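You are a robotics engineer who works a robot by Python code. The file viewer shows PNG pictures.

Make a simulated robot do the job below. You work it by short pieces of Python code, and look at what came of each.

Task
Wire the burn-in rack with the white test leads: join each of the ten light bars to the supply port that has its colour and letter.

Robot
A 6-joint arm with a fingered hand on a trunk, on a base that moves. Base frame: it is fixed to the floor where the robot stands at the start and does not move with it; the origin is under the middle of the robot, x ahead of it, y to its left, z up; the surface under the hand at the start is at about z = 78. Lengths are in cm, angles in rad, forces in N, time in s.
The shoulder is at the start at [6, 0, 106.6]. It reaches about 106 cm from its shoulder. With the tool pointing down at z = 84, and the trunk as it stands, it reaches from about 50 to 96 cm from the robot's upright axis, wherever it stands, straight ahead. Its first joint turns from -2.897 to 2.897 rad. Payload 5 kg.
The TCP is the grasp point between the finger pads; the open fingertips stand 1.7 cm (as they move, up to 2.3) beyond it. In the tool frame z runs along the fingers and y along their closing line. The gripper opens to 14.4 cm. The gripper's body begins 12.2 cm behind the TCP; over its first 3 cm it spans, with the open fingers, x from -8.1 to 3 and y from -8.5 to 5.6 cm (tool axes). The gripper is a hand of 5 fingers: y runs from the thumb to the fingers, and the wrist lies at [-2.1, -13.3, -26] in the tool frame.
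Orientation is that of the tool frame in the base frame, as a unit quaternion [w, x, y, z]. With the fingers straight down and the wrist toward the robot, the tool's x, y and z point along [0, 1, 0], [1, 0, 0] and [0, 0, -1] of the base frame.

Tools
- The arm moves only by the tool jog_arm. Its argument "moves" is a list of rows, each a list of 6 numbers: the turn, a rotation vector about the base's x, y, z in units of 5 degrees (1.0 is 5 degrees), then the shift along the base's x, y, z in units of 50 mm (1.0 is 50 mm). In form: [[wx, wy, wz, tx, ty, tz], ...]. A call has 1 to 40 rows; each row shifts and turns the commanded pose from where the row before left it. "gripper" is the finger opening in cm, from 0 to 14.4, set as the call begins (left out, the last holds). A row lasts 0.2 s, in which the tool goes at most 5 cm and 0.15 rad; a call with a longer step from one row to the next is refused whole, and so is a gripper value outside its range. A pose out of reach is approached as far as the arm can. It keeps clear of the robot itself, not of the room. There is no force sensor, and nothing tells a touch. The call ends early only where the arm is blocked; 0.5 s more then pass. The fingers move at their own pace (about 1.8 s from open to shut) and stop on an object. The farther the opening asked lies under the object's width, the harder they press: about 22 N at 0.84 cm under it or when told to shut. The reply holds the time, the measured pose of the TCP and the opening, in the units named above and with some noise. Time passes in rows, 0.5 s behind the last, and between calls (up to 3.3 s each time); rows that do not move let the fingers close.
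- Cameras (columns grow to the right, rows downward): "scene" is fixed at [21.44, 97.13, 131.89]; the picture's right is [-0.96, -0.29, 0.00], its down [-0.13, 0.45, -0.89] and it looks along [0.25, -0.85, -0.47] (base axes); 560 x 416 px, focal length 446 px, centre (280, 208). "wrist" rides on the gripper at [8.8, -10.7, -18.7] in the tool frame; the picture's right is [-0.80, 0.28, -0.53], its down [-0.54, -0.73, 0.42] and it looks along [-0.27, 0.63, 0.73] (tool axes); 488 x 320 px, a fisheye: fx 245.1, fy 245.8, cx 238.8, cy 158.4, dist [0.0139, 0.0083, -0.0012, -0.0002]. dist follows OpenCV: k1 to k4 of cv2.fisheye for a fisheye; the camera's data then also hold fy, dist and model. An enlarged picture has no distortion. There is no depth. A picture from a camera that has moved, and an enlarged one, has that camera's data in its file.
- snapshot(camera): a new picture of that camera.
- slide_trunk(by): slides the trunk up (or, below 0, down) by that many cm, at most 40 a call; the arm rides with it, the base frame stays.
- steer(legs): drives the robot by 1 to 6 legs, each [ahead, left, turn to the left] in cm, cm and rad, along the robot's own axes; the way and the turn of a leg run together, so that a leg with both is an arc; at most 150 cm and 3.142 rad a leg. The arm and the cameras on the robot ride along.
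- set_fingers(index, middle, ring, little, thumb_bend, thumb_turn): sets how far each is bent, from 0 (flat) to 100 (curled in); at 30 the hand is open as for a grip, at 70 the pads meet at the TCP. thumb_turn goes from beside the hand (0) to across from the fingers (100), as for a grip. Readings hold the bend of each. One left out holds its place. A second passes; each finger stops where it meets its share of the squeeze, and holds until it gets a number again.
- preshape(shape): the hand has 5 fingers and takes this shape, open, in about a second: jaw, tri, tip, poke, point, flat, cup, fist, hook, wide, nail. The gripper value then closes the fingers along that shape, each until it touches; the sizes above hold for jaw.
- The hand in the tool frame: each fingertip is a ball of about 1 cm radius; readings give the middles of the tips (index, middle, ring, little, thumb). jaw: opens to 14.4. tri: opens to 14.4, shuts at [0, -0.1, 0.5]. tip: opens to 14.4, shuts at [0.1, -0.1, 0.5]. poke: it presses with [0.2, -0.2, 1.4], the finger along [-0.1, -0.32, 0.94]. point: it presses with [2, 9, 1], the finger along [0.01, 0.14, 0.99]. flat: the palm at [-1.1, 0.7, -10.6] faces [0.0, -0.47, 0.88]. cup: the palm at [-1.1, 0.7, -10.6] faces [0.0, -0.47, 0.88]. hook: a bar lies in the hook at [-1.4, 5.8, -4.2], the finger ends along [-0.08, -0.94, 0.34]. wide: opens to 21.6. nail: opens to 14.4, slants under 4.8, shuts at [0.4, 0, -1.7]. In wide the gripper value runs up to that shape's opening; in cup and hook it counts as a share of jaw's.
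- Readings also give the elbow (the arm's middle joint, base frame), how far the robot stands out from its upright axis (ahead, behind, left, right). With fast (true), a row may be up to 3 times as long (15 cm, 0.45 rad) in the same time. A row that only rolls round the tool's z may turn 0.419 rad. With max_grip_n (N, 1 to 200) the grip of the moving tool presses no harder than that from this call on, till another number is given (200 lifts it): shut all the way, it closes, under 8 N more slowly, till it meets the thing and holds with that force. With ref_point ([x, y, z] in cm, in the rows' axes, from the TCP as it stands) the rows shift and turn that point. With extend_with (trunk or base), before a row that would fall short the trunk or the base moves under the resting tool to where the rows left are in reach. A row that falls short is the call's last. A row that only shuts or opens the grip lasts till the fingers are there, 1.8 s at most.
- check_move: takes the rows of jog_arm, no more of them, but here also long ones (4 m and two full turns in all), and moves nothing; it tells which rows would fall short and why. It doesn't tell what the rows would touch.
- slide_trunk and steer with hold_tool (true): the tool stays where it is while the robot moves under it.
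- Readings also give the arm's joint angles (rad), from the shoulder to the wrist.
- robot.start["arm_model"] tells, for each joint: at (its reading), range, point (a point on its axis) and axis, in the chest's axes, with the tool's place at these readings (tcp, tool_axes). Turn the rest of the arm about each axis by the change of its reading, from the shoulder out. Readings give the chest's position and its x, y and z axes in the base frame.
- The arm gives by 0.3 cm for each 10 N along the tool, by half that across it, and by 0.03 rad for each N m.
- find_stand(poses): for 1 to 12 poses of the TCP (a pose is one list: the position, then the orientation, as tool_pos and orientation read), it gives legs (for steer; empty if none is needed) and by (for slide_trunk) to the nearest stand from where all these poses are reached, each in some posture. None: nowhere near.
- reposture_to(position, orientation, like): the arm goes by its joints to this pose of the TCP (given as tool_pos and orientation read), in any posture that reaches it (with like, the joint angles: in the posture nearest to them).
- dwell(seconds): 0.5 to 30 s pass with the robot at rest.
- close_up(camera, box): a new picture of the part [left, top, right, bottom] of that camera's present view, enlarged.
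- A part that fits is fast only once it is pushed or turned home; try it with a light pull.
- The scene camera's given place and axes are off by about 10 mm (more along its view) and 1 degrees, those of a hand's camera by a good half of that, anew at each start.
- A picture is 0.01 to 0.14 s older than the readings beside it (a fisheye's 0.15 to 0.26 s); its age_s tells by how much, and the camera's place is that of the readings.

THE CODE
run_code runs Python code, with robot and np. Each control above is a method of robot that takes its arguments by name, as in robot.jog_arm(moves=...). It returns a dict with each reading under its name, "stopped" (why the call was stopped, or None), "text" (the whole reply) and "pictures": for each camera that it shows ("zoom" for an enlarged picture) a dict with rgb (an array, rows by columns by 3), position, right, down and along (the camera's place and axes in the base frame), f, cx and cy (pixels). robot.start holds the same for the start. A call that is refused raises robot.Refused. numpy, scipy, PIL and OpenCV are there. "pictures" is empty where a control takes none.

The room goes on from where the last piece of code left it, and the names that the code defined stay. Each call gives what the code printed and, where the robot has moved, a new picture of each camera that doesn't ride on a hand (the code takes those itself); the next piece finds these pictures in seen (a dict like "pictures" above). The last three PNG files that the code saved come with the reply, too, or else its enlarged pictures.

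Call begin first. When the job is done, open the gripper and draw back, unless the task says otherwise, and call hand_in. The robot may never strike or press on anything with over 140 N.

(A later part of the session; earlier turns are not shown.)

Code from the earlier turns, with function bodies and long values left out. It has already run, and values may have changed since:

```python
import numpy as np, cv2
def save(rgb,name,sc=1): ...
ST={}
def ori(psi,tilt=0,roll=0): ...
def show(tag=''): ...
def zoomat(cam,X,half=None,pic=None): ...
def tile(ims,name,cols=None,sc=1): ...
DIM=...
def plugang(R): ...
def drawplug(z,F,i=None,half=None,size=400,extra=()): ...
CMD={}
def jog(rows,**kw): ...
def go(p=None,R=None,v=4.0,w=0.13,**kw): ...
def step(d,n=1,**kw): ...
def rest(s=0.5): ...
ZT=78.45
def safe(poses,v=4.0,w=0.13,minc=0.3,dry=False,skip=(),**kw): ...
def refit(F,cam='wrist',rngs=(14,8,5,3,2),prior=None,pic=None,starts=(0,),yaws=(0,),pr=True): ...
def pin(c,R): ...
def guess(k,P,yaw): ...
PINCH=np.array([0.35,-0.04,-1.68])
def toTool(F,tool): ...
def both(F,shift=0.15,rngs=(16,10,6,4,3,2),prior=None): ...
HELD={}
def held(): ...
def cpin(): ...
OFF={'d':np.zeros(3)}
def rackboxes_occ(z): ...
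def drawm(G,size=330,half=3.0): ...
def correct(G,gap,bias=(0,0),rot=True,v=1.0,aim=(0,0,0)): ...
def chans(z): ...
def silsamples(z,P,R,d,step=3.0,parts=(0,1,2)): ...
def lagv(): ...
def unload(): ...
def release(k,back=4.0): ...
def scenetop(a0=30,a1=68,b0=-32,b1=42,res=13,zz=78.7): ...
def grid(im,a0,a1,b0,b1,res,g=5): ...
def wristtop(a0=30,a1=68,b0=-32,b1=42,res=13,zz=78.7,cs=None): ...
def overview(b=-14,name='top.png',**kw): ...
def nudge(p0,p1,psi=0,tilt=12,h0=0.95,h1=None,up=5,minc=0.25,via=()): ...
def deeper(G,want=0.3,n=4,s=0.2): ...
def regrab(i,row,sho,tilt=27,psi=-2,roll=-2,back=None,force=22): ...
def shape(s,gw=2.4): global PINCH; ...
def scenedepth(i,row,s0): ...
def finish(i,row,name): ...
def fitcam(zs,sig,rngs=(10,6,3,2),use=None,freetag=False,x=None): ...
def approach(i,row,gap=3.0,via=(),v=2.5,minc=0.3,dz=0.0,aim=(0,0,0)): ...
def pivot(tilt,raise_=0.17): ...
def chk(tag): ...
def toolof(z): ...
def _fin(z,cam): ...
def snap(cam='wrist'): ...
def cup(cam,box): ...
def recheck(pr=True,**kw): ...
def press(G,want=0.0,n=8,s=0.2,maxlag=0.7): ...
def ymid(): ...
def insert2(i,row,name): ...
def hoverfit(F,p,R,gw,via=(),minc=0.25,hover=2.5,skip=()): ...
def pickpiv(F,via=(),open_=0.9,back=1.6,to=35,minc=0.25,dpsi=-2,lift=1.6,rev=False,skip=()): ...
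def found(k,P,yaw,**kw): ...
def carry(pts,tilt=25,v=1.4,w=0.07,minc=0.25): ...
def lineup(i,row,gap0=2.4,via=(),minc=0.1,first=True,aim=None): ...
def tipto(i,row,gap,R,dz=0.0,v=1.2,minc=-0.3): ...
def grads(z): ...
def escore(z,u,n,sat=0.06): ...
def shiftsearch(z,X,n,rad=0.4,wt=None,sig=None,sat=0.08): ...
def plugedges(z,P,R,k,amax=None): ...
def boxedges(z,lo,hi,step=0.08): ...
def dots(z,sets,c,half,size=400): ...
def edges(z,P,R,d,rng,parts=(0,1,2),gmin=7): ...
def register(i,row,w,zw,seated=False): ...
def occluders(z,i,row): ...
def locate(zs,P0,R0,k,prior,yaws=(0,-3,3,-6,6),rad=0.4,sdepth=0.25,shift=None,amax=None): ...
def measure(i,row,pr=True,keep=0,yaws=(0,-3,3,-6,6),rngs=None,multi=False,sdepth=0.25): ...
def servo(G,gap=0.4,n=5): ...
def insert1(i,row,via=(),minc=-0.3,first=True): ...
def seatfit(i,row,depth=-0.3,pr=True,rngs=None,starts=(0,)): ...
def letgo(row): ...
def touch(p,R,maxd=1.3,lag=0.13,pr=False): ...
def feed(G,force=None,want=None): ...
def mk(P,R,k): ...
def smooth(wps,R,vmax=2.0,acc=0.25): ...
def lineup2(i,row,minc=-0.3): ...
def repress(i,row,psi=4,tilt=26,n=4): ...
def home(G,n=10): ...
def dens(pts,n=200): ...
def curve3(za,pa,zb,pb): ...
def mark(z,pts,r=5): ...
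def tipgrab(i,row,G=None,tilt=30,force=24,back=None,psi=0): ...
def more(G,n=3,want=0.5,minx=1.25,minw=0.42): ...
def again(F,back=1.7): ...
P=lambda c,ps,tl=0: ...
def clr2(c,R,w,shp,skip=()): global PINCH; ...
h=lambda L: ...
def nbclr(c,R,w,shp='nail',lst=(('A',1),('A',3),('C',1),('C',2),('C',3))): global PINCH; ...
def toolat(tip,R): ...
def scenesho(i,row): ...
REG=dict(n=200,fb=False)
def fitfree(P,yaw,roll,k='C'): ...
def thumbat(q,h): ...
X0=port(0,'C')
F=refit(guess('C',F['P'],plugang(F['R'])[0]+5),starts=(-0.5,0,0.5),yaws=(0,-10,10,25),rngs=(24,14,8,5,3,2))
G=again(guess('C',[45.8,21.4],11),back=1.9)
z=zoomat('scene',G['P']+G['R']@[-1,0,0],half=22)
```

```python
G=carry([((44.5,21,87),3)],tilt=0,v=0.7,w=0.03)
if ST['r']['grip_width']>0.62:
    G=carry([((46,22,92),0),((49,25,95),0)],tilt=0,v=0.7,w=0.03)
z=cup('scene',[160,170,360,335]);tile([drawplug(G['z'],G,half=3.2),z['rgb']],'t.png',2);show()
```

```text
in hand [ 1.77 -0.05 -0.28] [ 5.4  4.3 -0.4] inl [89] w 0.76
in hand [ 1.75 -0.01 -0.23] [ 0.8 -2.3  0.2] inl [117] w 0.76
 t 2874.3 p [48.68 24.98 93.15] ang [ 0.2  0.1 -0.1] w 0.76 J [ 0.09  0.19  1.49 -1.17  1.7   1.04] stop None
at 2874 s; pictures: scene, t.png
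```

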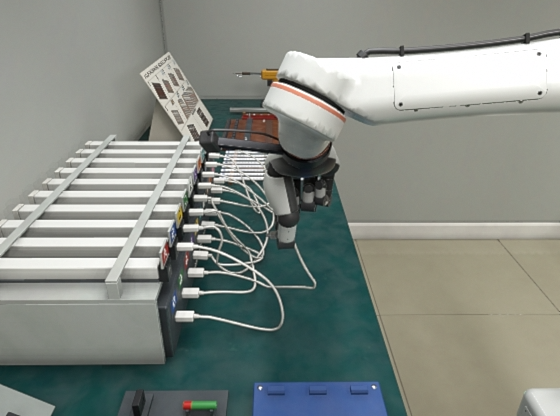

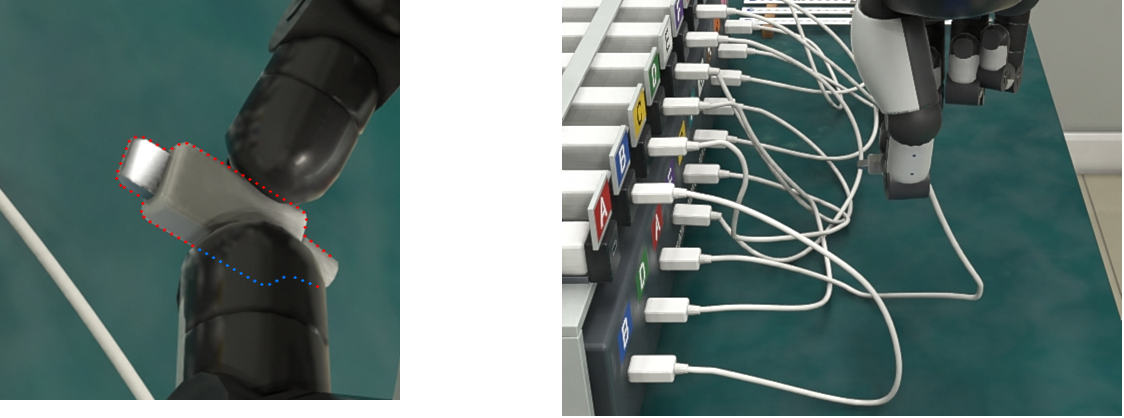

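```python
G=carry([((51,30,95.2),0),((57.5,31.1,94),0)],tilt=0,v=0.6,w=0.03)
z=cup('scene',[160,190,340,345]);tile([drawplug(G['z'],G,half=3.2),z['rgb']],'t.png',2);show()
```

```text
in hand [ 1.78  0.   -0.21] [ 1.5 -2.  -0.3] inl [94] w 0.82
 t 2879.4 p [57.36 30.95 92.1 ] ang [ 0.2  0.2 -0.4] w 0.82 J [-0.02  0.45  1.16 -1.25  1.87  1.02] stop None
at 2879 s; pictures: scene, t.png
```

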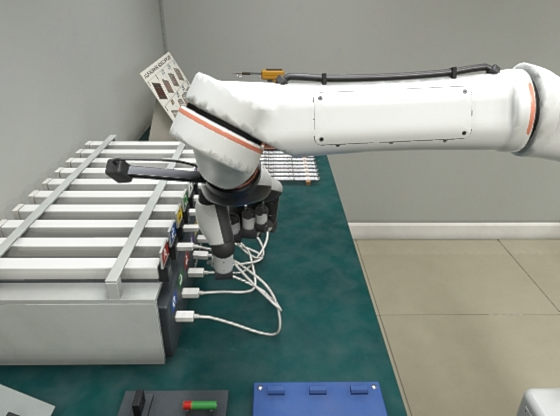

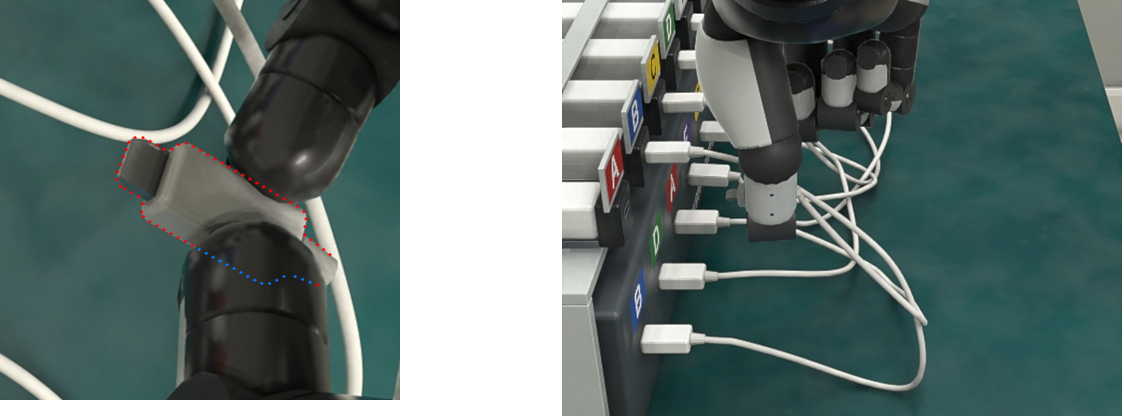

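```python
REG.update(n=380,fb=True);OFF['d']=np.array([0.0,0.0,0.0])
G=lineup2(0,'C');show();save(snap('wrist')['rgb'],'w.png',2)
```

```text
tip [-1.87  0.03  0.16] ang [-0.  3. -1.] sc (0.81, 0.57) [75, 19] reg 0.84 [-0.32  0.04  0.06] hand [ 1.83  0.06 -0.15] w 0.78
tip [-0.4   0.01 -0.05] ang [-0.  3. -1.] sc (0.77, 0.66) [55, 20] reg 0.91 [-0.22 -0.03  0.1 ] hand [ 1.84  0.07 -0.13] w 0.78
 t 2882.6 p [62.51 30.96 90.94] ang [0.2 4.2 0.2] w 0.78 J [-0.02  0.57  1.01 -1.22  1.82  1.07] stop None
at 2883 s; pictures: scene, t.png, w.png
```

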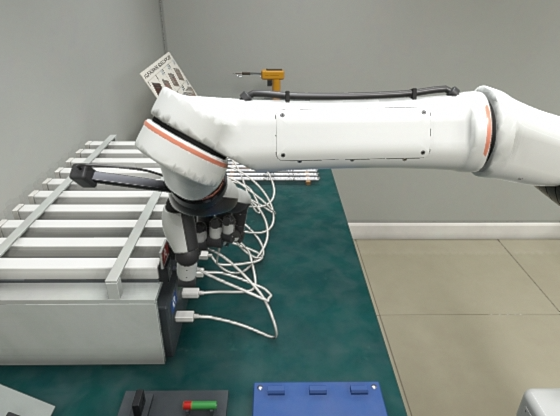

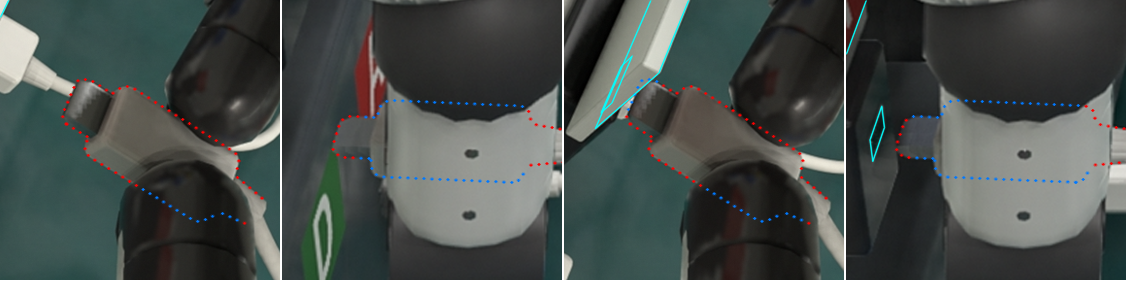

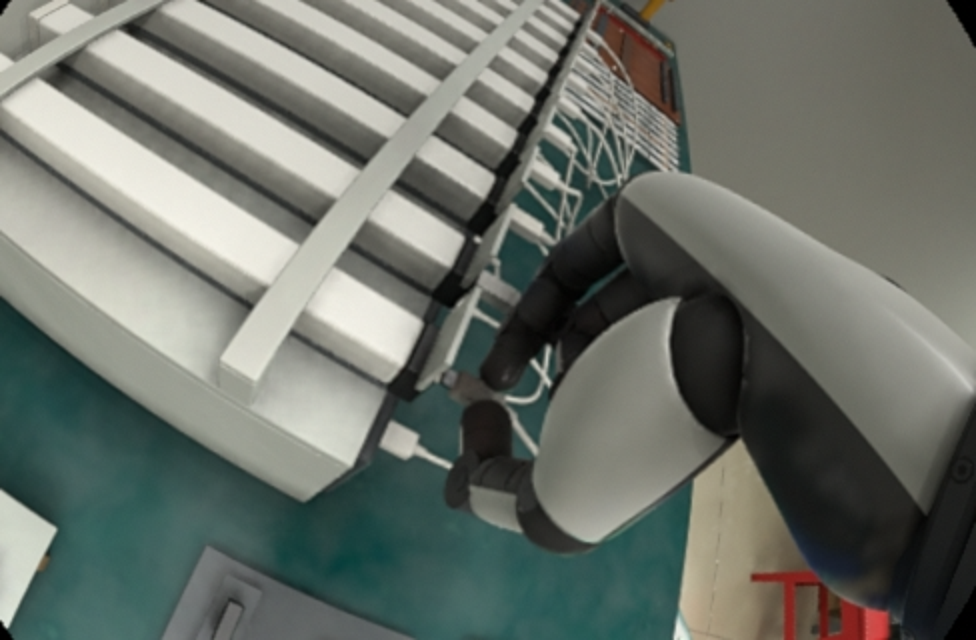

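```python
Gs=[measure(0,'C',keep=0.7,yaws=(0,-2,2),sdepth=0.12) for _ in range(3)];G=Gs[-1]
z=zoomat('scene',X0+[-0.5,0,0],half=9);im=z['rgb'].astype(float);im=np.clip((im/255)**0.6*255*1.3,0,255).astype(np.uint8)
tile(drawm(G,500,2.0)+[im],'t.png',3)
```

```text
tip [-0.4   0.05 -0.03] ang [-0.  3. -0.] sc (0.77, 0.65) [62, 20] reg 0.92 [-0.24 -0.01  0.08] hand [ 1.86  0.09 -0.1 ] w 0.78
tip [-0.41  0.04 -0.03] ang [-0.  3. -0.] sc (0.76, 0.67) [63, 18] reg 0.91 [-0.24 -0.01  0.08] hand [ 1.85  0.08 -0.12] w 0.78
tip [-0.4   0.06 -0.02] ang [-0.  3. -0.] sc (0.76, 0.66) [61, 21] reg 0.91 [-0.24  0.01  0.08] hand [ 1.86  0.08 -0.11] w 0.78
at 2883 s; pictures: t.png
```

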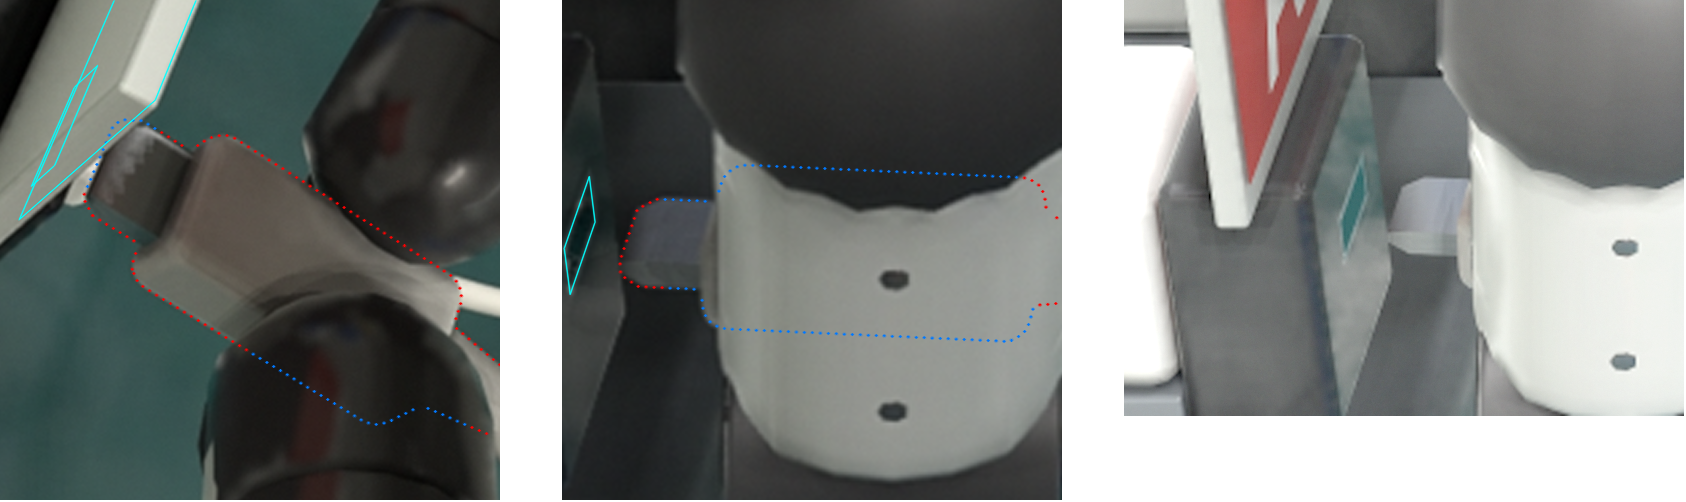

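```python
l0=lagv();step([0.3,-0.04,0.02],2);rest();ims=[]
G=measure(0,'C',keep=0.6,yaws=(0,-2,2),sdepth=0.12);x0=G['pin'][0]
for j in range(4):
    step([0.12,0,0],2);rest();G=measure(0,'C',keep=0.35,yaws=(0,-2,2),sdepth=0.12);lg=lagv()-l0;print('   lag',lg.round(2));ims+=drawm(G,300,1.8)
    if G['tip'][0]>0.24 or G['pin'][0]<x0-0.15 or ST['r']['grip_width']<0.62 or abs(G['ang'][1]-3)>4: break
tile(ims,'t.png',4)
```

```text
tip [-0.09  0.04  0.06] ang [-1.  4. -0.] sc (0.72, 0.54) [50, 12] reg 0.92 [-0.31  0.08  0.04] hand [ 1.83  0.05 -0.16] w 0.78
tip [0.   0.06 0.06] ang [ 1.  5. -0.] sc (0.75, 0.57) [48, 21] reg 0.94 [-0.2   0.    0.07] hand [ 1.79  0.06 -0.2 ] w 0.63
   lag [ 0.04  0.   -0.05]
tip [ 0.03  0.05 -0.01] ang [ 1.  6. -0.] sc (0.76, 0.55) [39, 18] reg 0.91 [-0.29  0.02  0.08] hand [ 1.73  0.02 -0.25] w 0.63
   lag [-0.   -0.04 -0.03]
tip [0.07 0.06 0.  ] ang [ 3.  5. -1.] sc (0.8, 0.52) [41, 19] reg 0.91 [-0.34  0.08  0.05] hand [ 1.68 -0.   -0.3 ] w 0.61
   lag [-0.05 -0.02  0.01]
at 2887 s; pictures: scene, t.png
```

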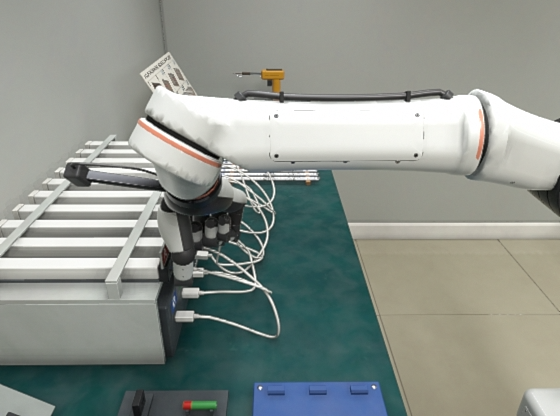

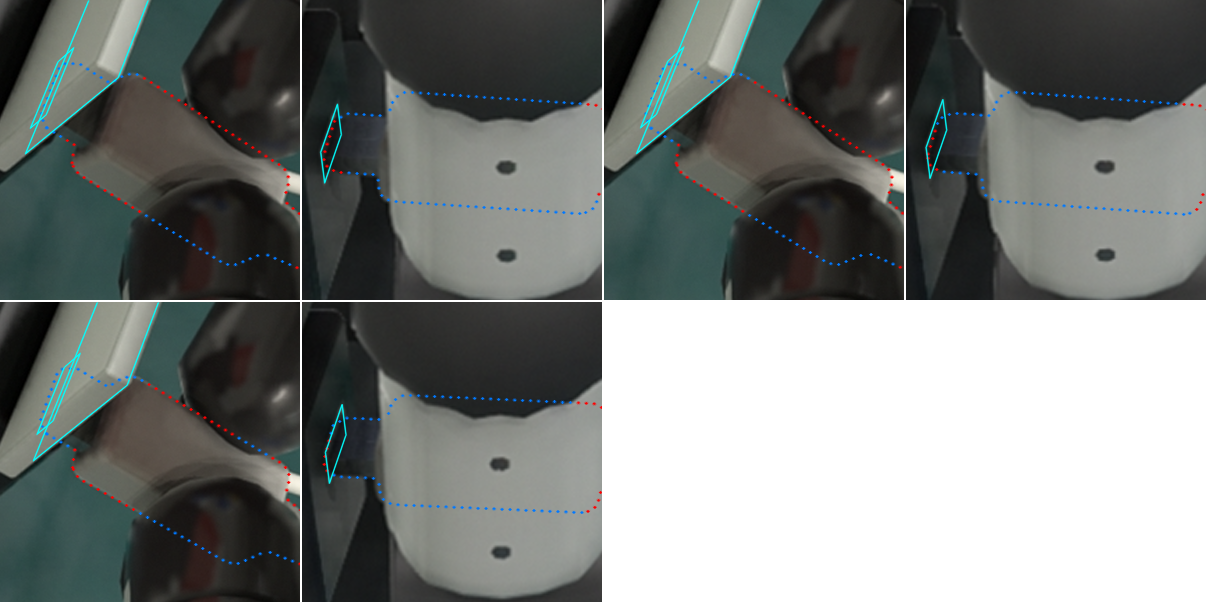

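```python
step([-0.45,0,0],3);rest()
Gs=[measure(0,'C',keep=0.2,yaws=(0,-2,2,-4),sdepth=0.2) for _ in range(3)];G=Gs[-1]
print(ST['r']['fingertips'][0],ST['r']['fingertips'][4])
z=zoomat('scene',X0+[-0.5,0,0],half=9);im=z['rgb'].astype(float);im=np.clip((im/255)**0.6*255*1.3,0,255).astype(np.uint8)
tile(drawm(G,500,2.0)+[im],'t.png',3)
```

```text
tip [-0.19  0.08 -0.03] ang [ 2.  5. -1.] sc (0.82, 0.48) [54, 12] reg 0.93 [-0.3   0.08  0.04] hand [ 1.73 -0.02 -0.39] w 0.6
tip [-0.18  0.1   0.  ] ang [ 2.  5. -1.] sc (0.86, 0.52) [47, 14] reg 0.93 [-0.31  0.08  0.04] hand [ 1.75 -0.01 -0.38] w 0.6
tip [-0.18  0.09 -0.02] ang [ 2.  5. -1.] sc (0.86, 0.5) [52, 13] reg 0.93 [-0.3   0.08  0.05] hand [ 1.75 -0.02 -0.38] w 0.6
[0.45, 1.31, -1.61] [0.26, -1.46, -1.77]
at 2889 s; pictures: scene, t.png
```

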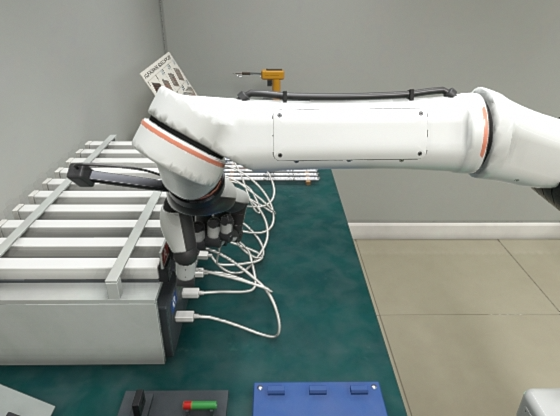

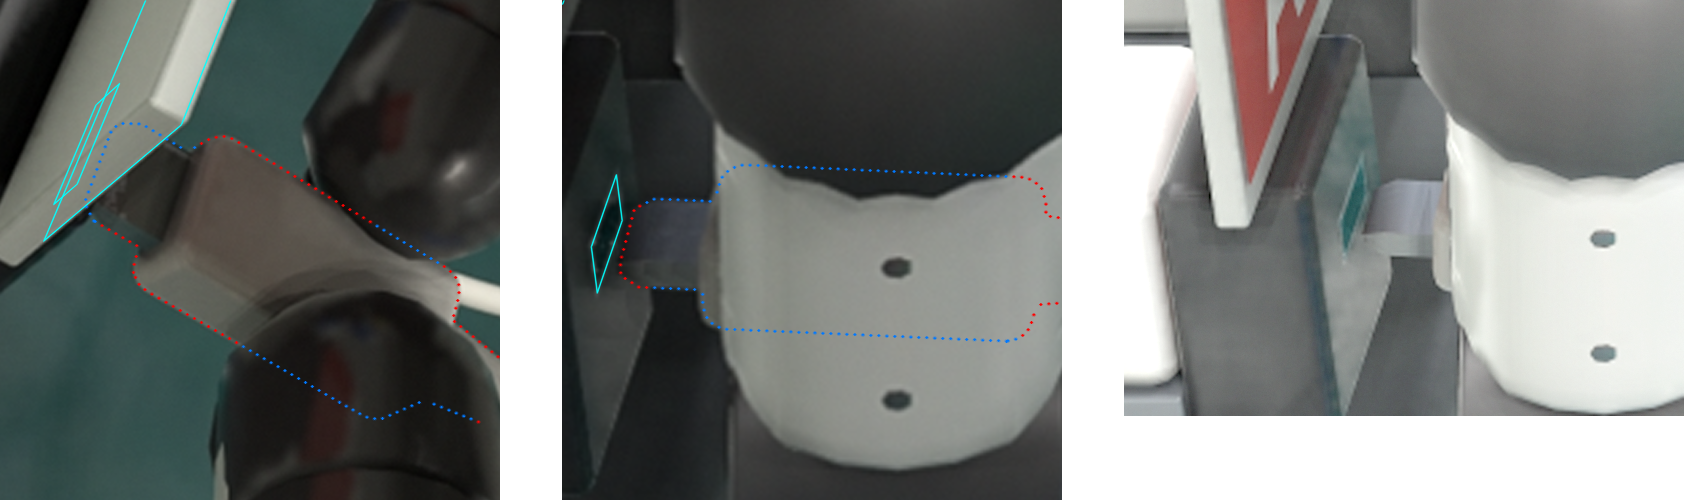

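```python
R=ori(0,0)
safe([(pin(cpin()+[-1.5,0,0.3],CMD['R']),CMD['R'])],v=0.5,minc=-0.2)
HELD['R0']=HELD['H'][1].copy()
G=carry([((57.5,31.1,94),0),((51,30,95),0),((46,25,92),0)],tilt=0,v=0.7,w=0.03)
G=carry([((43.5,23,86),3),((43.5,23,82),5)],tilt=0,v=0.7,w=0.03)
z=cup('scene',[200,200,380,345]);tile([drawplug(G['z'],G,half=3.2),z['rgb']],'t.png',2);show()
```

```text
in hand [ 1.74 -0.02 -0.39] [ 0.3  0.2 -1.1] inl [109] w 0.62
in hand [ 1.77 -0.02 -0.41] [-0.7 -2.6 -0.8] inl [76] w 0.62
 t 2900.4 p [43.42 22.78 80.32] ang [ 5.   0.1 -0. ] w 0.62 J [ 0.15  0.09  1.94 -1.08  1.25  1.33] stop None
at 2900 s; pictures: scene, t.png
```

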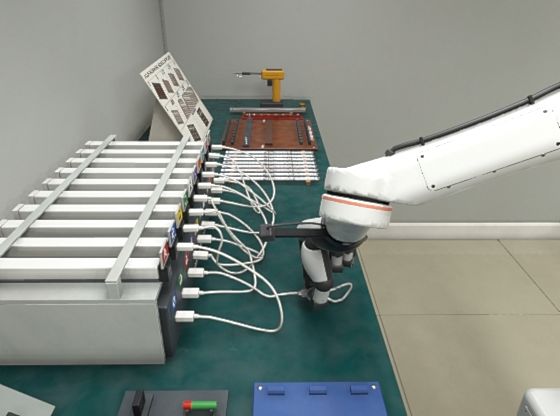

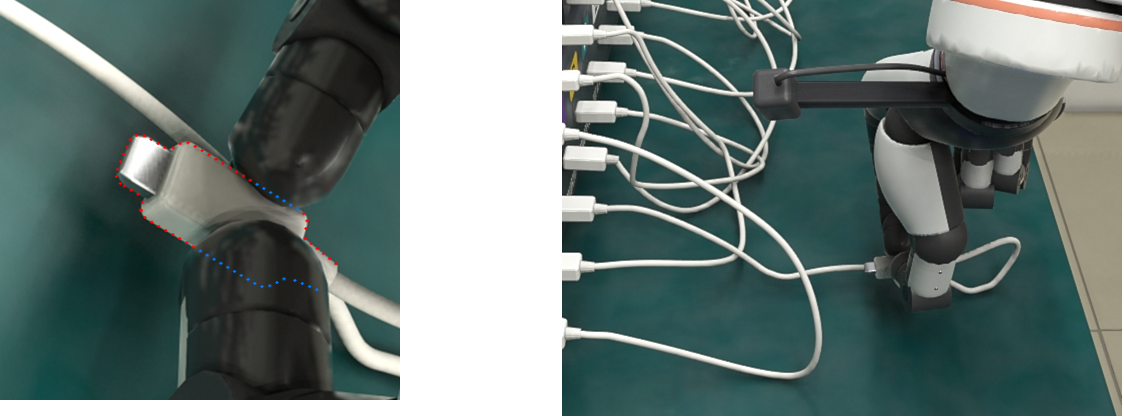

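```python
G=carry([((43,27,81.5),5),((43,29,80.3),8)],tilt=0,v=0.6,w=0.03)
z=cup('scene',[230,240,380,345]);tile([drawplug(G['z'],G,half=3.2),z['rgb']],'t.png',2);save(snap('wrist')['rgb'],'w.png',2);show()
```

```text
in hand [ 1.77  0.02 -0.32] [ 3.2 -2.3 -0.6] inl [88] w 0.71
 t 2903.4 p [42.7  28.85 78.52] ang [7.8 0.  0.1] w 0.71 J [ 0.03  0.07  2.01 -1.09  1.27  1.42] stop None
at 2904 s; pictures: scene, t.png, w.png
```

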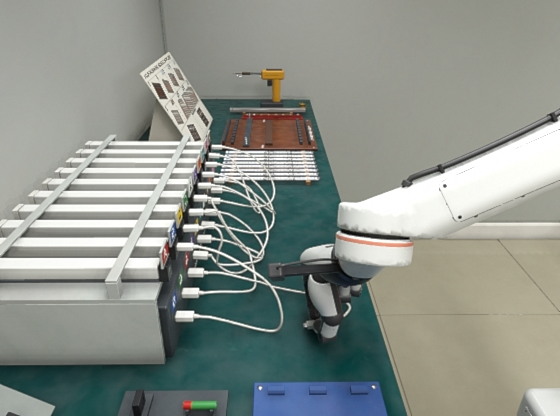

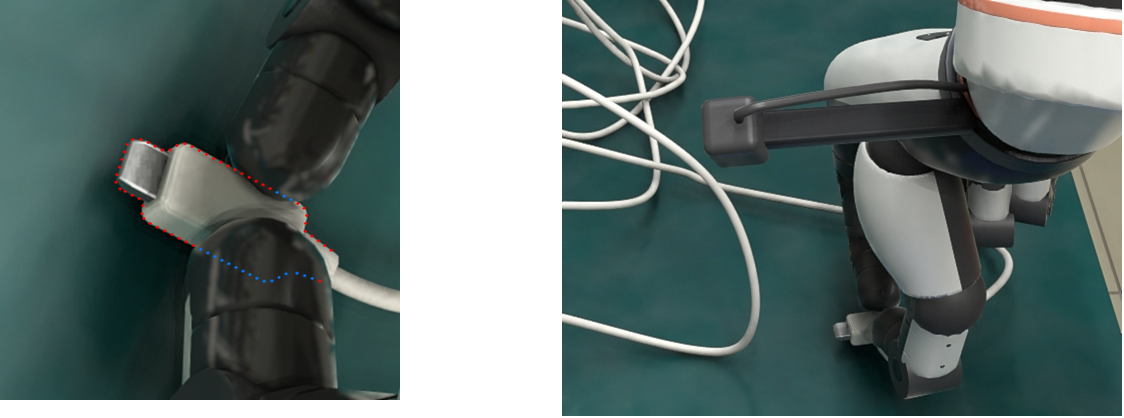

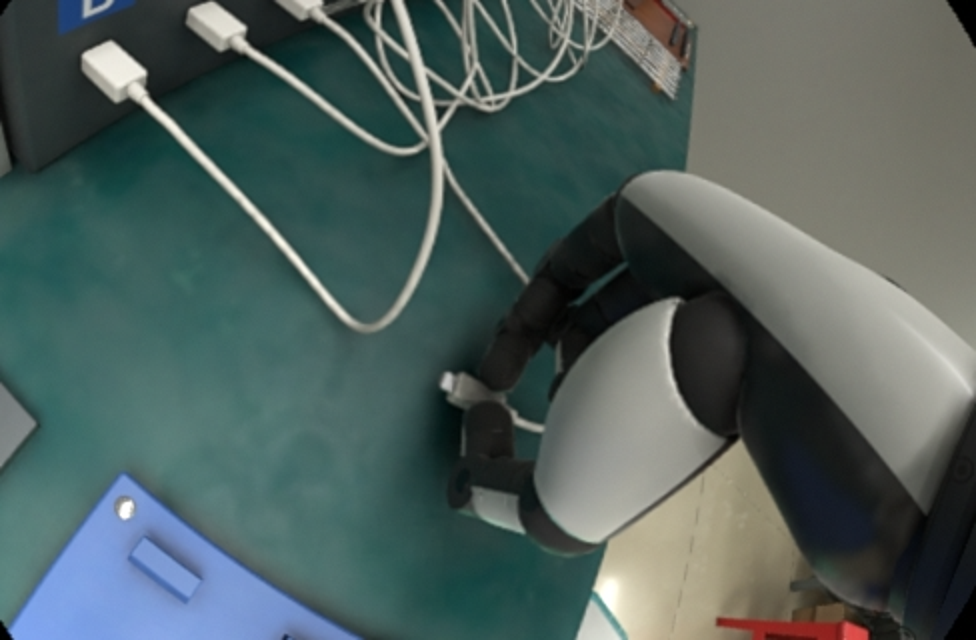

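```python
F=held();step([0,0,-1.1],4);rest();print(lagv().round(2));jog([[0]*6]*2,gripper=2.15);step([0,0,1.0],2);step([0,0,1.5],2);HELD.clear();rest()
F=refit(guess('C',F['P'],plugang(F['R'])[0]+5),starts=(-0.5,0,0.5),yaws=(0,-10,10,25),rngs=(24,14,8,5,3,2))
z=cup('scene',[260,270,380,360]);tile([drawplug(F['z'],F,half=3.5),z['rgb']],'t.png',2);show()
```

```text
[-0.08 -0.06  0.03]
C wrist [45.03 29.6  78.9 ] [38.7 -0.   0. ] inl [78] [165] [1.08]
 t 2909.3 p [42.67 28.84 79.94] ang [7.8 0.  0.1] w 2.23 J [ 0.03  0.05  1.99 -1.09  1.3   1.38] stop None
at 2909 s; pictures: scene, t.png
```

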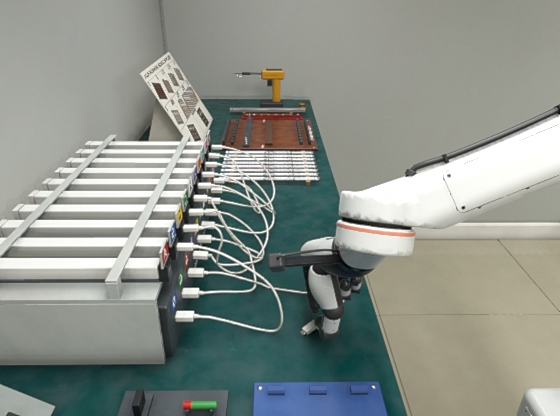

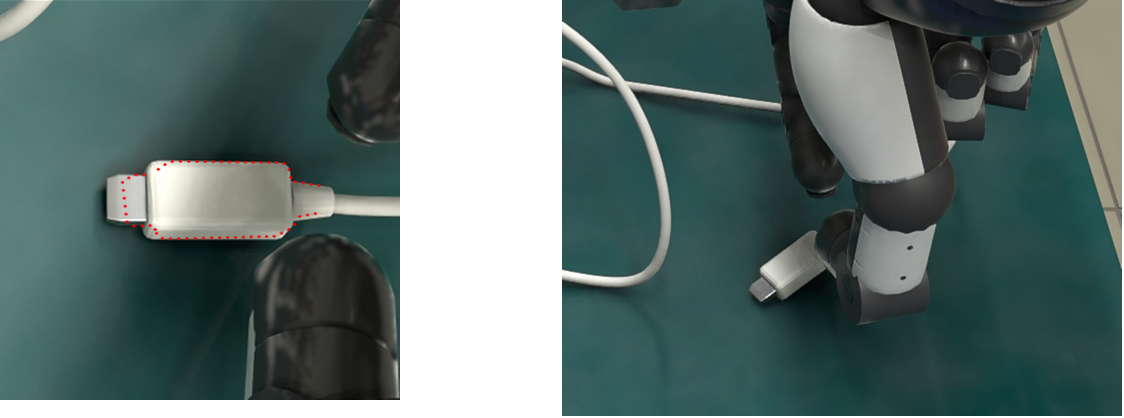

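```python
safe([P([43,28.5,86],30,0)],v=1.5,w=0.06);rest()
N=fitfree([45.2,29.8,78.95],39,0)
tile([drawplug(z,N,half=3.5) for z in N['zs']],'t.png',2)
save(scenetop(28,68,5,46,16),'top.png')
```

```text
[45.06 29.89 79.06] [ 33.  -15.6   0.2] [152, 170] [164, 186] [ 0.02  0.16 -0.14 -0.09]
at 2912 s; pictures: scene, t.png, top.png
```

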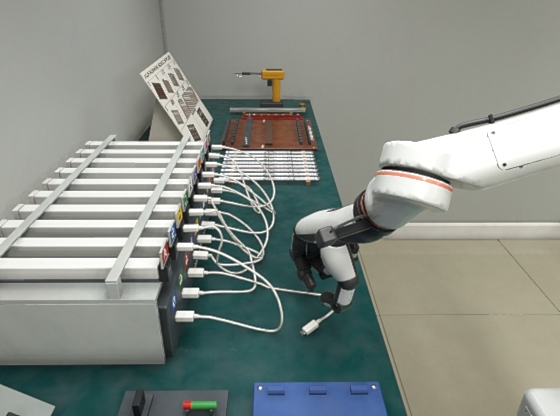

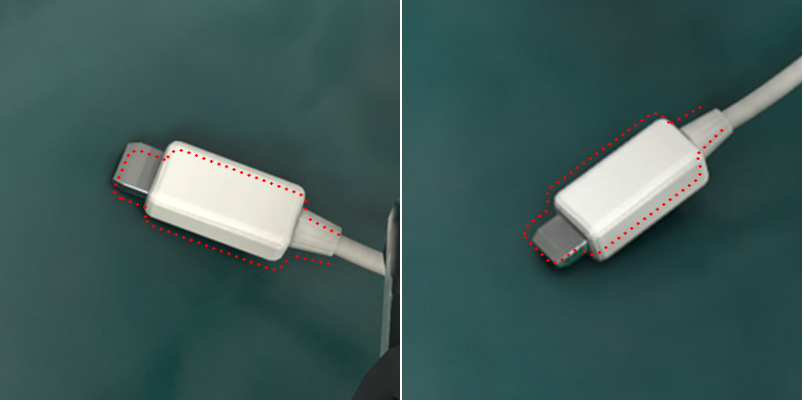

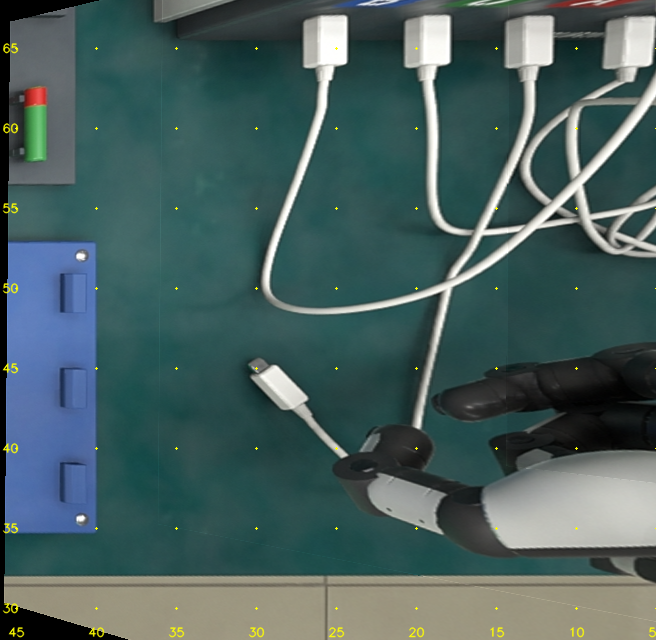

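```python
def raisedfit(F):
    pr=lambda P,R:np.r_[(P[2]-78.87)/0.03,plugang(R)[2]/3]
    G=refit(F,prior=pr,starts=(-0.3,0,0.3),rngs=(20,12,8,5,3,2));return G
def raisedpose(F,tl=12,back=1.85,dz=0.0):
    c=F['P']+F['R']@[-back,0,dz];R=ori(plugang(F['R'])[0]-2,tl);return pin(c,R),R,c
F=raisedfit(mk([45.1,29.8,78.87],N['R'],'C'))
p,R,c=raisedpose(F);print(c.round(2),c[2]-ZT)
safe([(p+[0,0,2.6],R)],v=1.2,w=0.06,gripper=2.15);rest()
F=raisedfit(F);p,R,c=raisedpose(F);print(c.round(2),c[2]-ZT)
z=cup('scene',[260,270,380,360]);tile([drawplug(F['z'],F,half=3.5),z['rgb']],'t.png',2);show()
```

```text
C wrist [45.2  29.72 78.89] [ 30.4 -21.1   1.9] inl [150] [165] [0.44]
[43.71 28.85 79.56] 1.1076895300519567
C wrist [45.17 29.69 78.88] [ 32.3 -17.2   1.5] inl [106] [184] [0.33]
[43.68 28.75 79.43] 0.9801422283196359
 t 2913.8 p [43.87 28.79 80.07] ang [28.5 12.  -0.1] w 2.23 J [ 0.17 -0.14  2.22 -0.88  0.71  1.28] stop None
at 2914 s; pictures: scene, t.png
```

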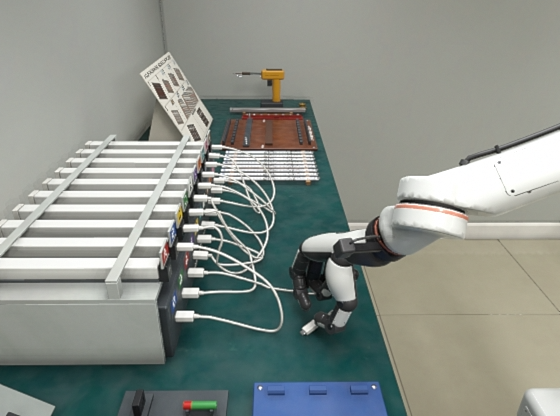

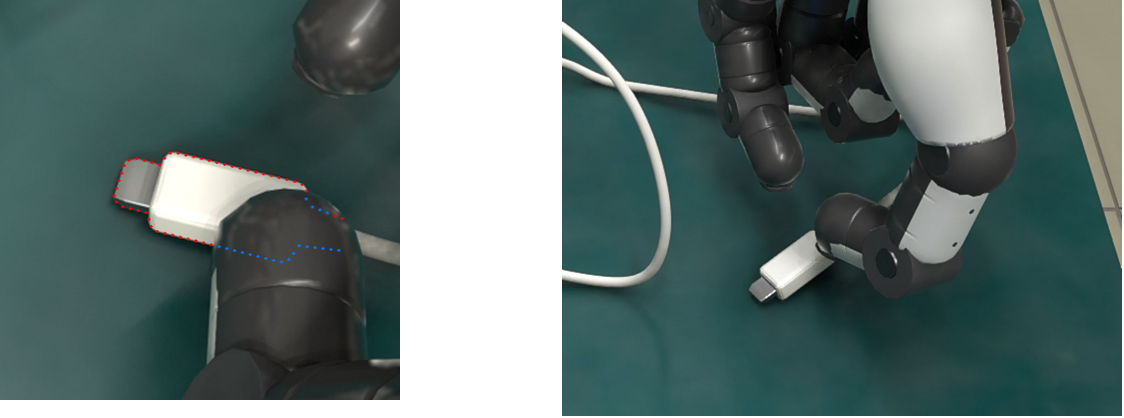

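```python
p,R,c=raisedpose(F,tl=9,back=1.85,dz=-0.03)
safe([(p+[0,0,1.5],R)],v=0.6,w=0.04);go(p,R,v=0.4);rest()
F2=raisedfit(F);pp,RR=F2['z']['tool'];print('hand',(F2['R'].T@(F2['P']-(pp+RR@PINCH))).round(2),'h',((pp+RR@PINCH)[2]-ZT).round(2))
z=zoomat('scene',F['P']+F['R']@[-1,0,0],half=24);tile([drawplug(F2['z'],F2,half=3.2),z['rgb']],'t.png',2);show()
```

```text
C wrist [45.13 29.76 78.92] [ 29.8 -20.9   0.1] inl [172] [211] [0.51]
hand [1.69 0.12 0.31] h 0.79
 t 2916.3 p [43.57 28.68 77.47] ang [30.2  9.5 -0. ] w 2.23 J [ 0.16 -0.1   2.24 -0.93  0.68  1.32] stop None
at 2916 s; pictures: scene, t.png
```

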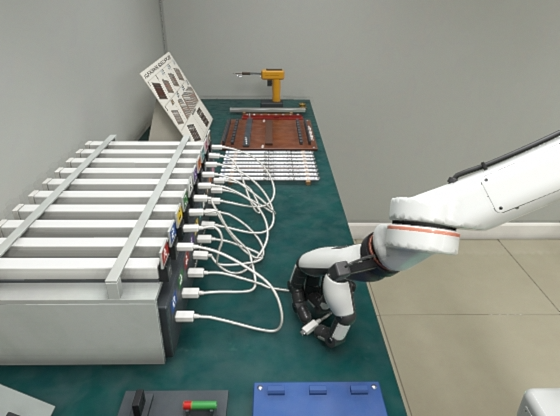

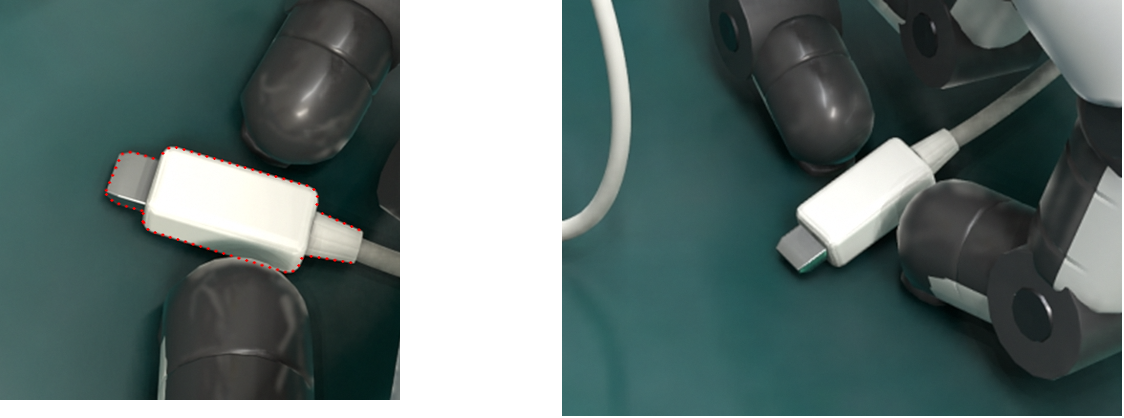

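```python
c=CMD['p']+CMD['R']@PINCH+F2['R']@[1.69-1.8,0.08,0.27];R=ori(28.5,7)
go(pin(c,R),R,v=0.3,w=0.03);rest()
F2=raisedfit(F2);pp,RR=F2['z']['tool'];print('hand',(F2['R'].T@(F2['P']-(pp+RR@PINCH))).round(2),'h',((pp+RR@PINCH)[2]-ZT).round(2))
H0=toTool(F2,F2['z']['tool']);HELD.update(H=H0,R0=H0[1].copy(),kind='C')
jog([[0]*6]*2,gripper=0,max_grip_n=5);rest(1);jog([[0]*6]*2,gripper=0,max_grip_n=12);rest();print(ST['r']['grip_width'])
step([0,0,0.4],2);step([0,0,1.2],2);rest()
G2=both(held());print(ST['r']['grip_width'],ST['r']['fingertips'][0],ST['r']['fingertips'][4])
tile([drawplug(G2['zs'][0],G2,half=3.2),zoomat('scene',G2['P']+G2['R']@[-1,0,0],half=20)['rgb']],'t.png',2);show()
```

```text
C wrist [45.07 29.69 78.9 ] [ 30.2 -20.5   0.4] inl [161] [206] [0.41]
hand [1.85 0.1  0.02] h 1.08
0.64
[45.03 30.13 80.54] [ 36.4 -14.5  -1.3] inl [119, 104] [208, 185] [0.36, 0.73] sh [ 0.04  0.13 -0.13 -0.02] hand [1.95 0.15 0.03] [  8.  -21.5  -0.2]
0.64 [0.6, 1.29, -1.57] [0.3, -1.59, -1.77]
 t 2923.5 p [43.61 28.75 79.25] ang [28.7  7.  -0.1] w 0.64 J [ 0.13 -0.1   2.18 -0.94  0.8   1.25] stop None
at 2923 s; pictures: scene, t.png
```

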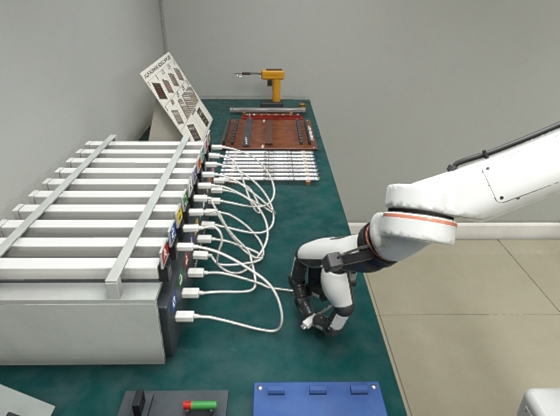

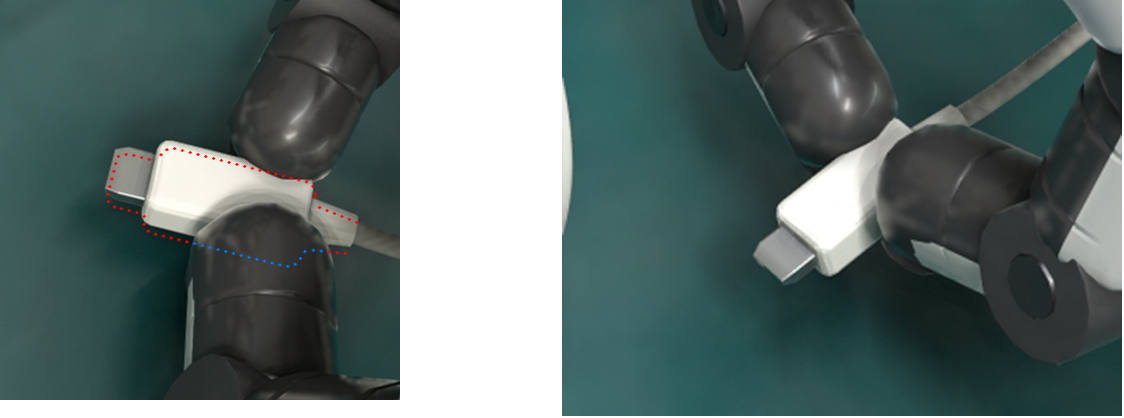

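```python
HELD['H']=G2['H'];HELD['R0']=G2['H'][1].copy();G=recheck(rngs=(10,6,4,2))
jog([[0]*6]*3,gripper=0,max_grip_n=22);rest(1.5);G=recheck(rngs=(10,6,4,2));G2=both(held());print(ST['r']['fingertips'][0],ST['r']['fingertips'][4])
tile([drawplug(G['z'],G,half=3.2),zoomat('scene',G2['P']+G2['R']@[-1,0,0],half=20)['rgb']],'t.png',2);show()
```

```text
in hand [ 1.94  0.02 -0.2 ] [  7.1 -23.1   1.3] inl [114] w 0.64
in hand [ 1.97 -0.03 -0.24] [  6.2 -22.6   0.9] inl [95] w 0.63
[45.08 30.13 80.6 ] [ 35.6 -13.9  -1.3] inl [117, 101] [208, 185] [0.39, 0.67] sh [ 0.04  0.13 -0.13 -0.03] hand [1.97 0.14 0.08] [  7.1 -20.9  -0.3]
[0.6, 1.29, -1.57] [0.33, -1.49, -1.86]
 t 2925.6 p [43.61 28.75 79.25] ang [28.6  7.1 -0. ] w 0.63 J [ 0.13 -0.1   2.18 -0.94  0.8   1.25] stop None
at 2926 s; pictures: scene, t.png
```

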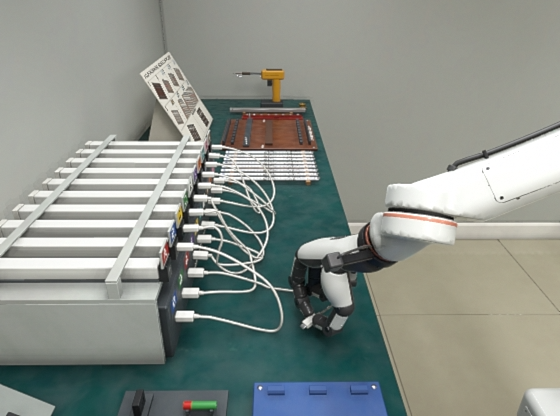

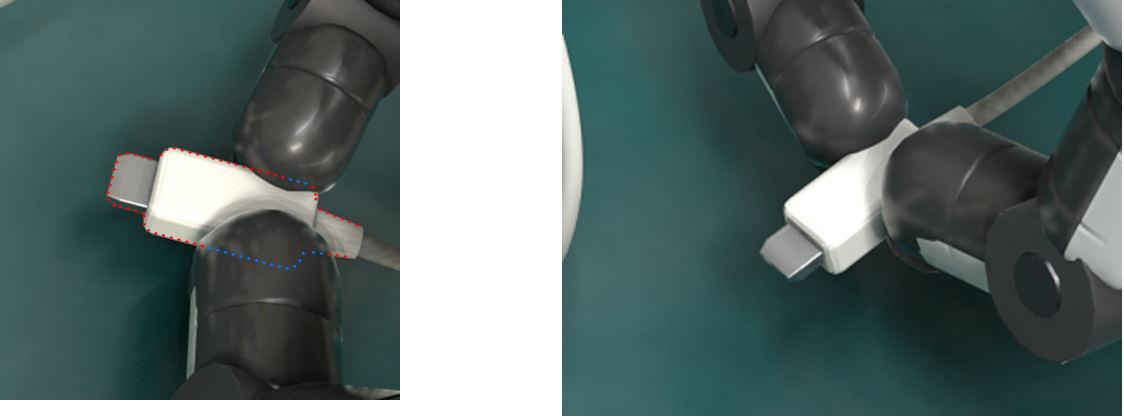

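```python
HELD['H']=G['H'];HELD['R0']=G['H'][1].copy()
jog([[0]*6]*2,gripper=0,max_grip_n=16)
safe([P([43.8,28.3,85],15,13),P([45,28,91],0,20),P([47,29,95],-4,21)],v=0.7,w=0.035);rest();G=recheck(rngs=(16,10,6,4,2))
if ST['r']['grip_width']>0.5:
    G=carry([((52,31,95.3),-4),((57.5,31.1,94),-4)],tilt=21,v=0.6,w=0.03)
z=cup('scene',[160,190,340,345]);tile([drawplug(G['z'],G,half=3.2),z['rgb']],'t.png',2);show()
```

```text
in hand [ 1.96 -0.07 -0.35] [  8.6 -16.7   2.2] inl [98] w 0.56
in hand [ 2.02  0.06 -0.13] [  3.7 -21.6   1. ] inl [123] w 0.56
 t 2937.4 p [57.72 30.96 92.07] ang [-3.8 21.1 -0.3] w 0.56 J [-0.04  0.22  1.55 -1.15  1.42  1.61] stop None
at 2937 s; pictures: scene, t.png
```

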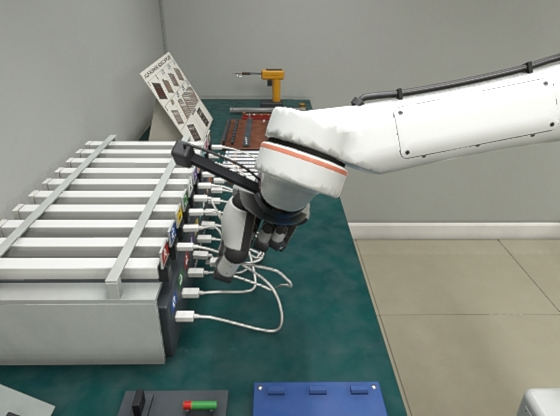

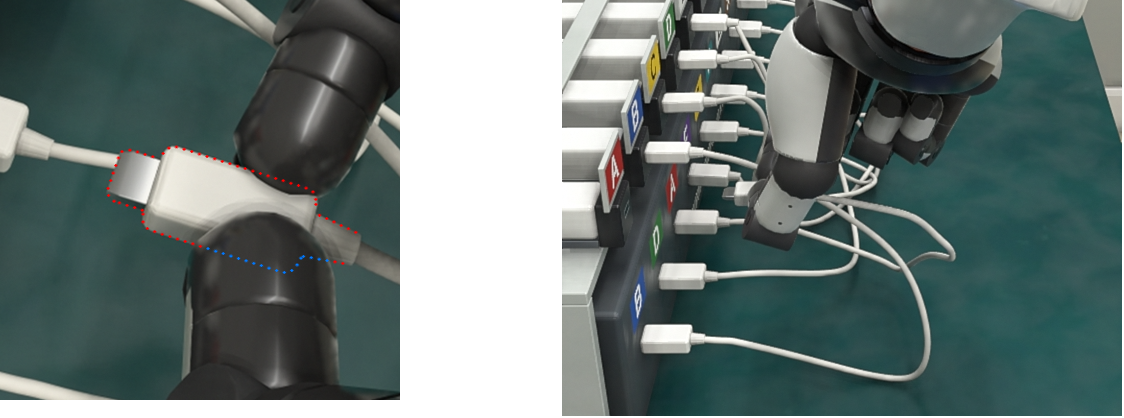

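```python
OFF['d']=np.array([-0.2,0.0,0.05]);REG.update(n=250,fb=True)
R=ori(-3,24,0);tip=HELD['H'][0]+HELD['H'][1]@[DIM['C'][4],0,0];HELD['R0']=HELD['H'][1].copy()
safe([(X0-OFF['d']+[-1.8,0,0.1]-R@tip,R)],v=0.8,w=0.04,minc=-0.3);rest()
G=measure(0,'C',keep=0.3);G=measure(0,'C',keep=0.3)
tile(drawm(G,480,2.8),'t.png',2);show();print(nbclr(X0+[-1.9,0,0.1],R,0.9,lst=(('C',1),('A',0))))
```

```text
tip [-1.64  0.06 -0.05] ang [-0.  2. -2.] sc (0.78, 0.82) [99, 43] reg 362 [-0.1   0.04 -0.09] hand [2.02 0.16 0.07] w 0.56
tip [-1.63  0.05 -0.07] ang [-0.  2. -2.] sc (0.79, 0.88) [92, 43] reg 356 [-0.09  0.01 -0.15] hand [2.02 0.18 0.11] w 0.56
 t 2939.4 p [61.44 30.85 90.86] ang [-3.1 23.9 -0.1] w 0.56 J [-0.04  0.3   1.49 -1.14  1.34  1.68] stop None
{'C1': 0.56, 'A0': 8.04}
at 2939 s; pictures: scene, t.png
```

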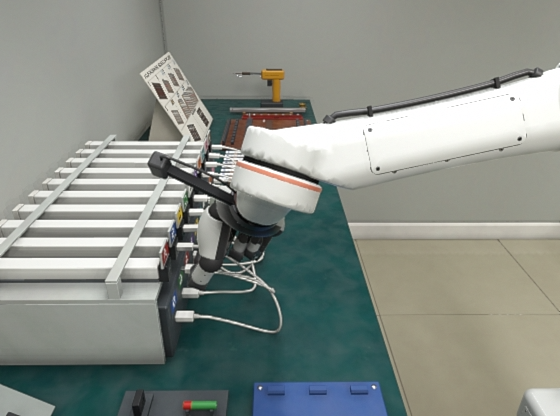

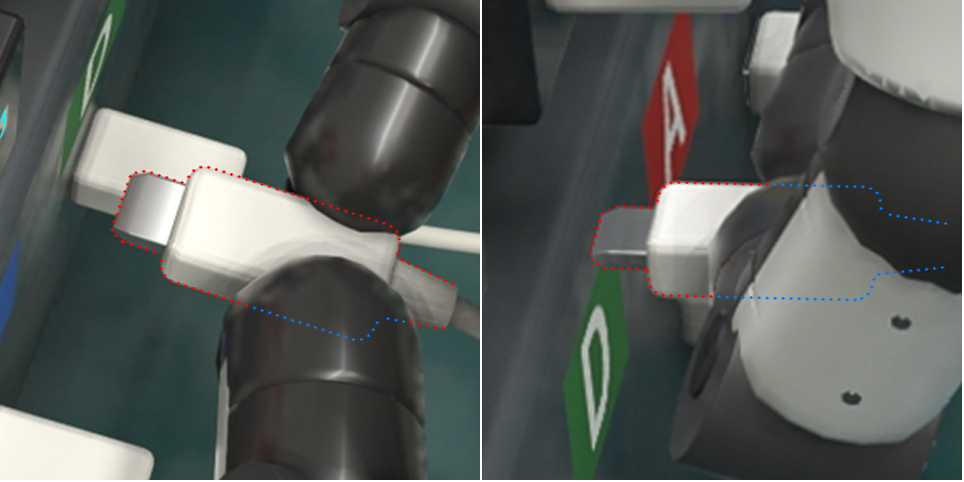

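```python
R=ori(-3,24,1.5);tip=HELD['H'][0]+HELD['H'][1]@[DIM['C'][4],0,0];t0=CMD['p']+CMD['R']@tip
go(t0+np.array([-0.4,0,0])-G['tip']-R@tip,R,v=0.5,w=0.02);rest()
def meas3(n=2,keep=0.7):
    Gs=[measure(0,'C',keep=keep,yaws=(0,-2,2),sdepth=0.12) for _ in range(n)];G=Gs[-1];G['tip']=np.mean([g['tip'] for g in Gs],0);return G
G=meas3()
z=zoomat('wrist',X0+[-0.5,0,0]-OFF['d'],half=26);im=np.clip((z['rgb']/255.)**0.6*255*1.2,0,255).astype(np.uint8)
tile(drawm(G,488,1.9)+[im],'t.png',3);show();print(snap('wrist')['position'].round(1))
```

```text
tip [-0.38 -0.04 -0.01] ang [-0.  2. -1.] sc (0.7, 0.93) [76, 42] reg 252 [ 0.02 -0.17 -0.12] hand [2.02 0.18 0.11] w 0.56
tip [-0.38 -0.03  0.  ] ang [-0.  2. -1.] sc (0.69, 0.91) [75, 45] reg 0.99 [ 0.   -0.17 -0.12] hand [2.02 0.18 0.11] w 0.56
 t 2940.8 p [62.82 30.95 90.98] ang [-3.  24.1  1.2] w 0.56 J [-0.03  0.33  1.44 -1.11  1.34  1.66] stop None
[ 63.5  41.6 112.2]
at 2941 s; pictures: scene, t.png
```

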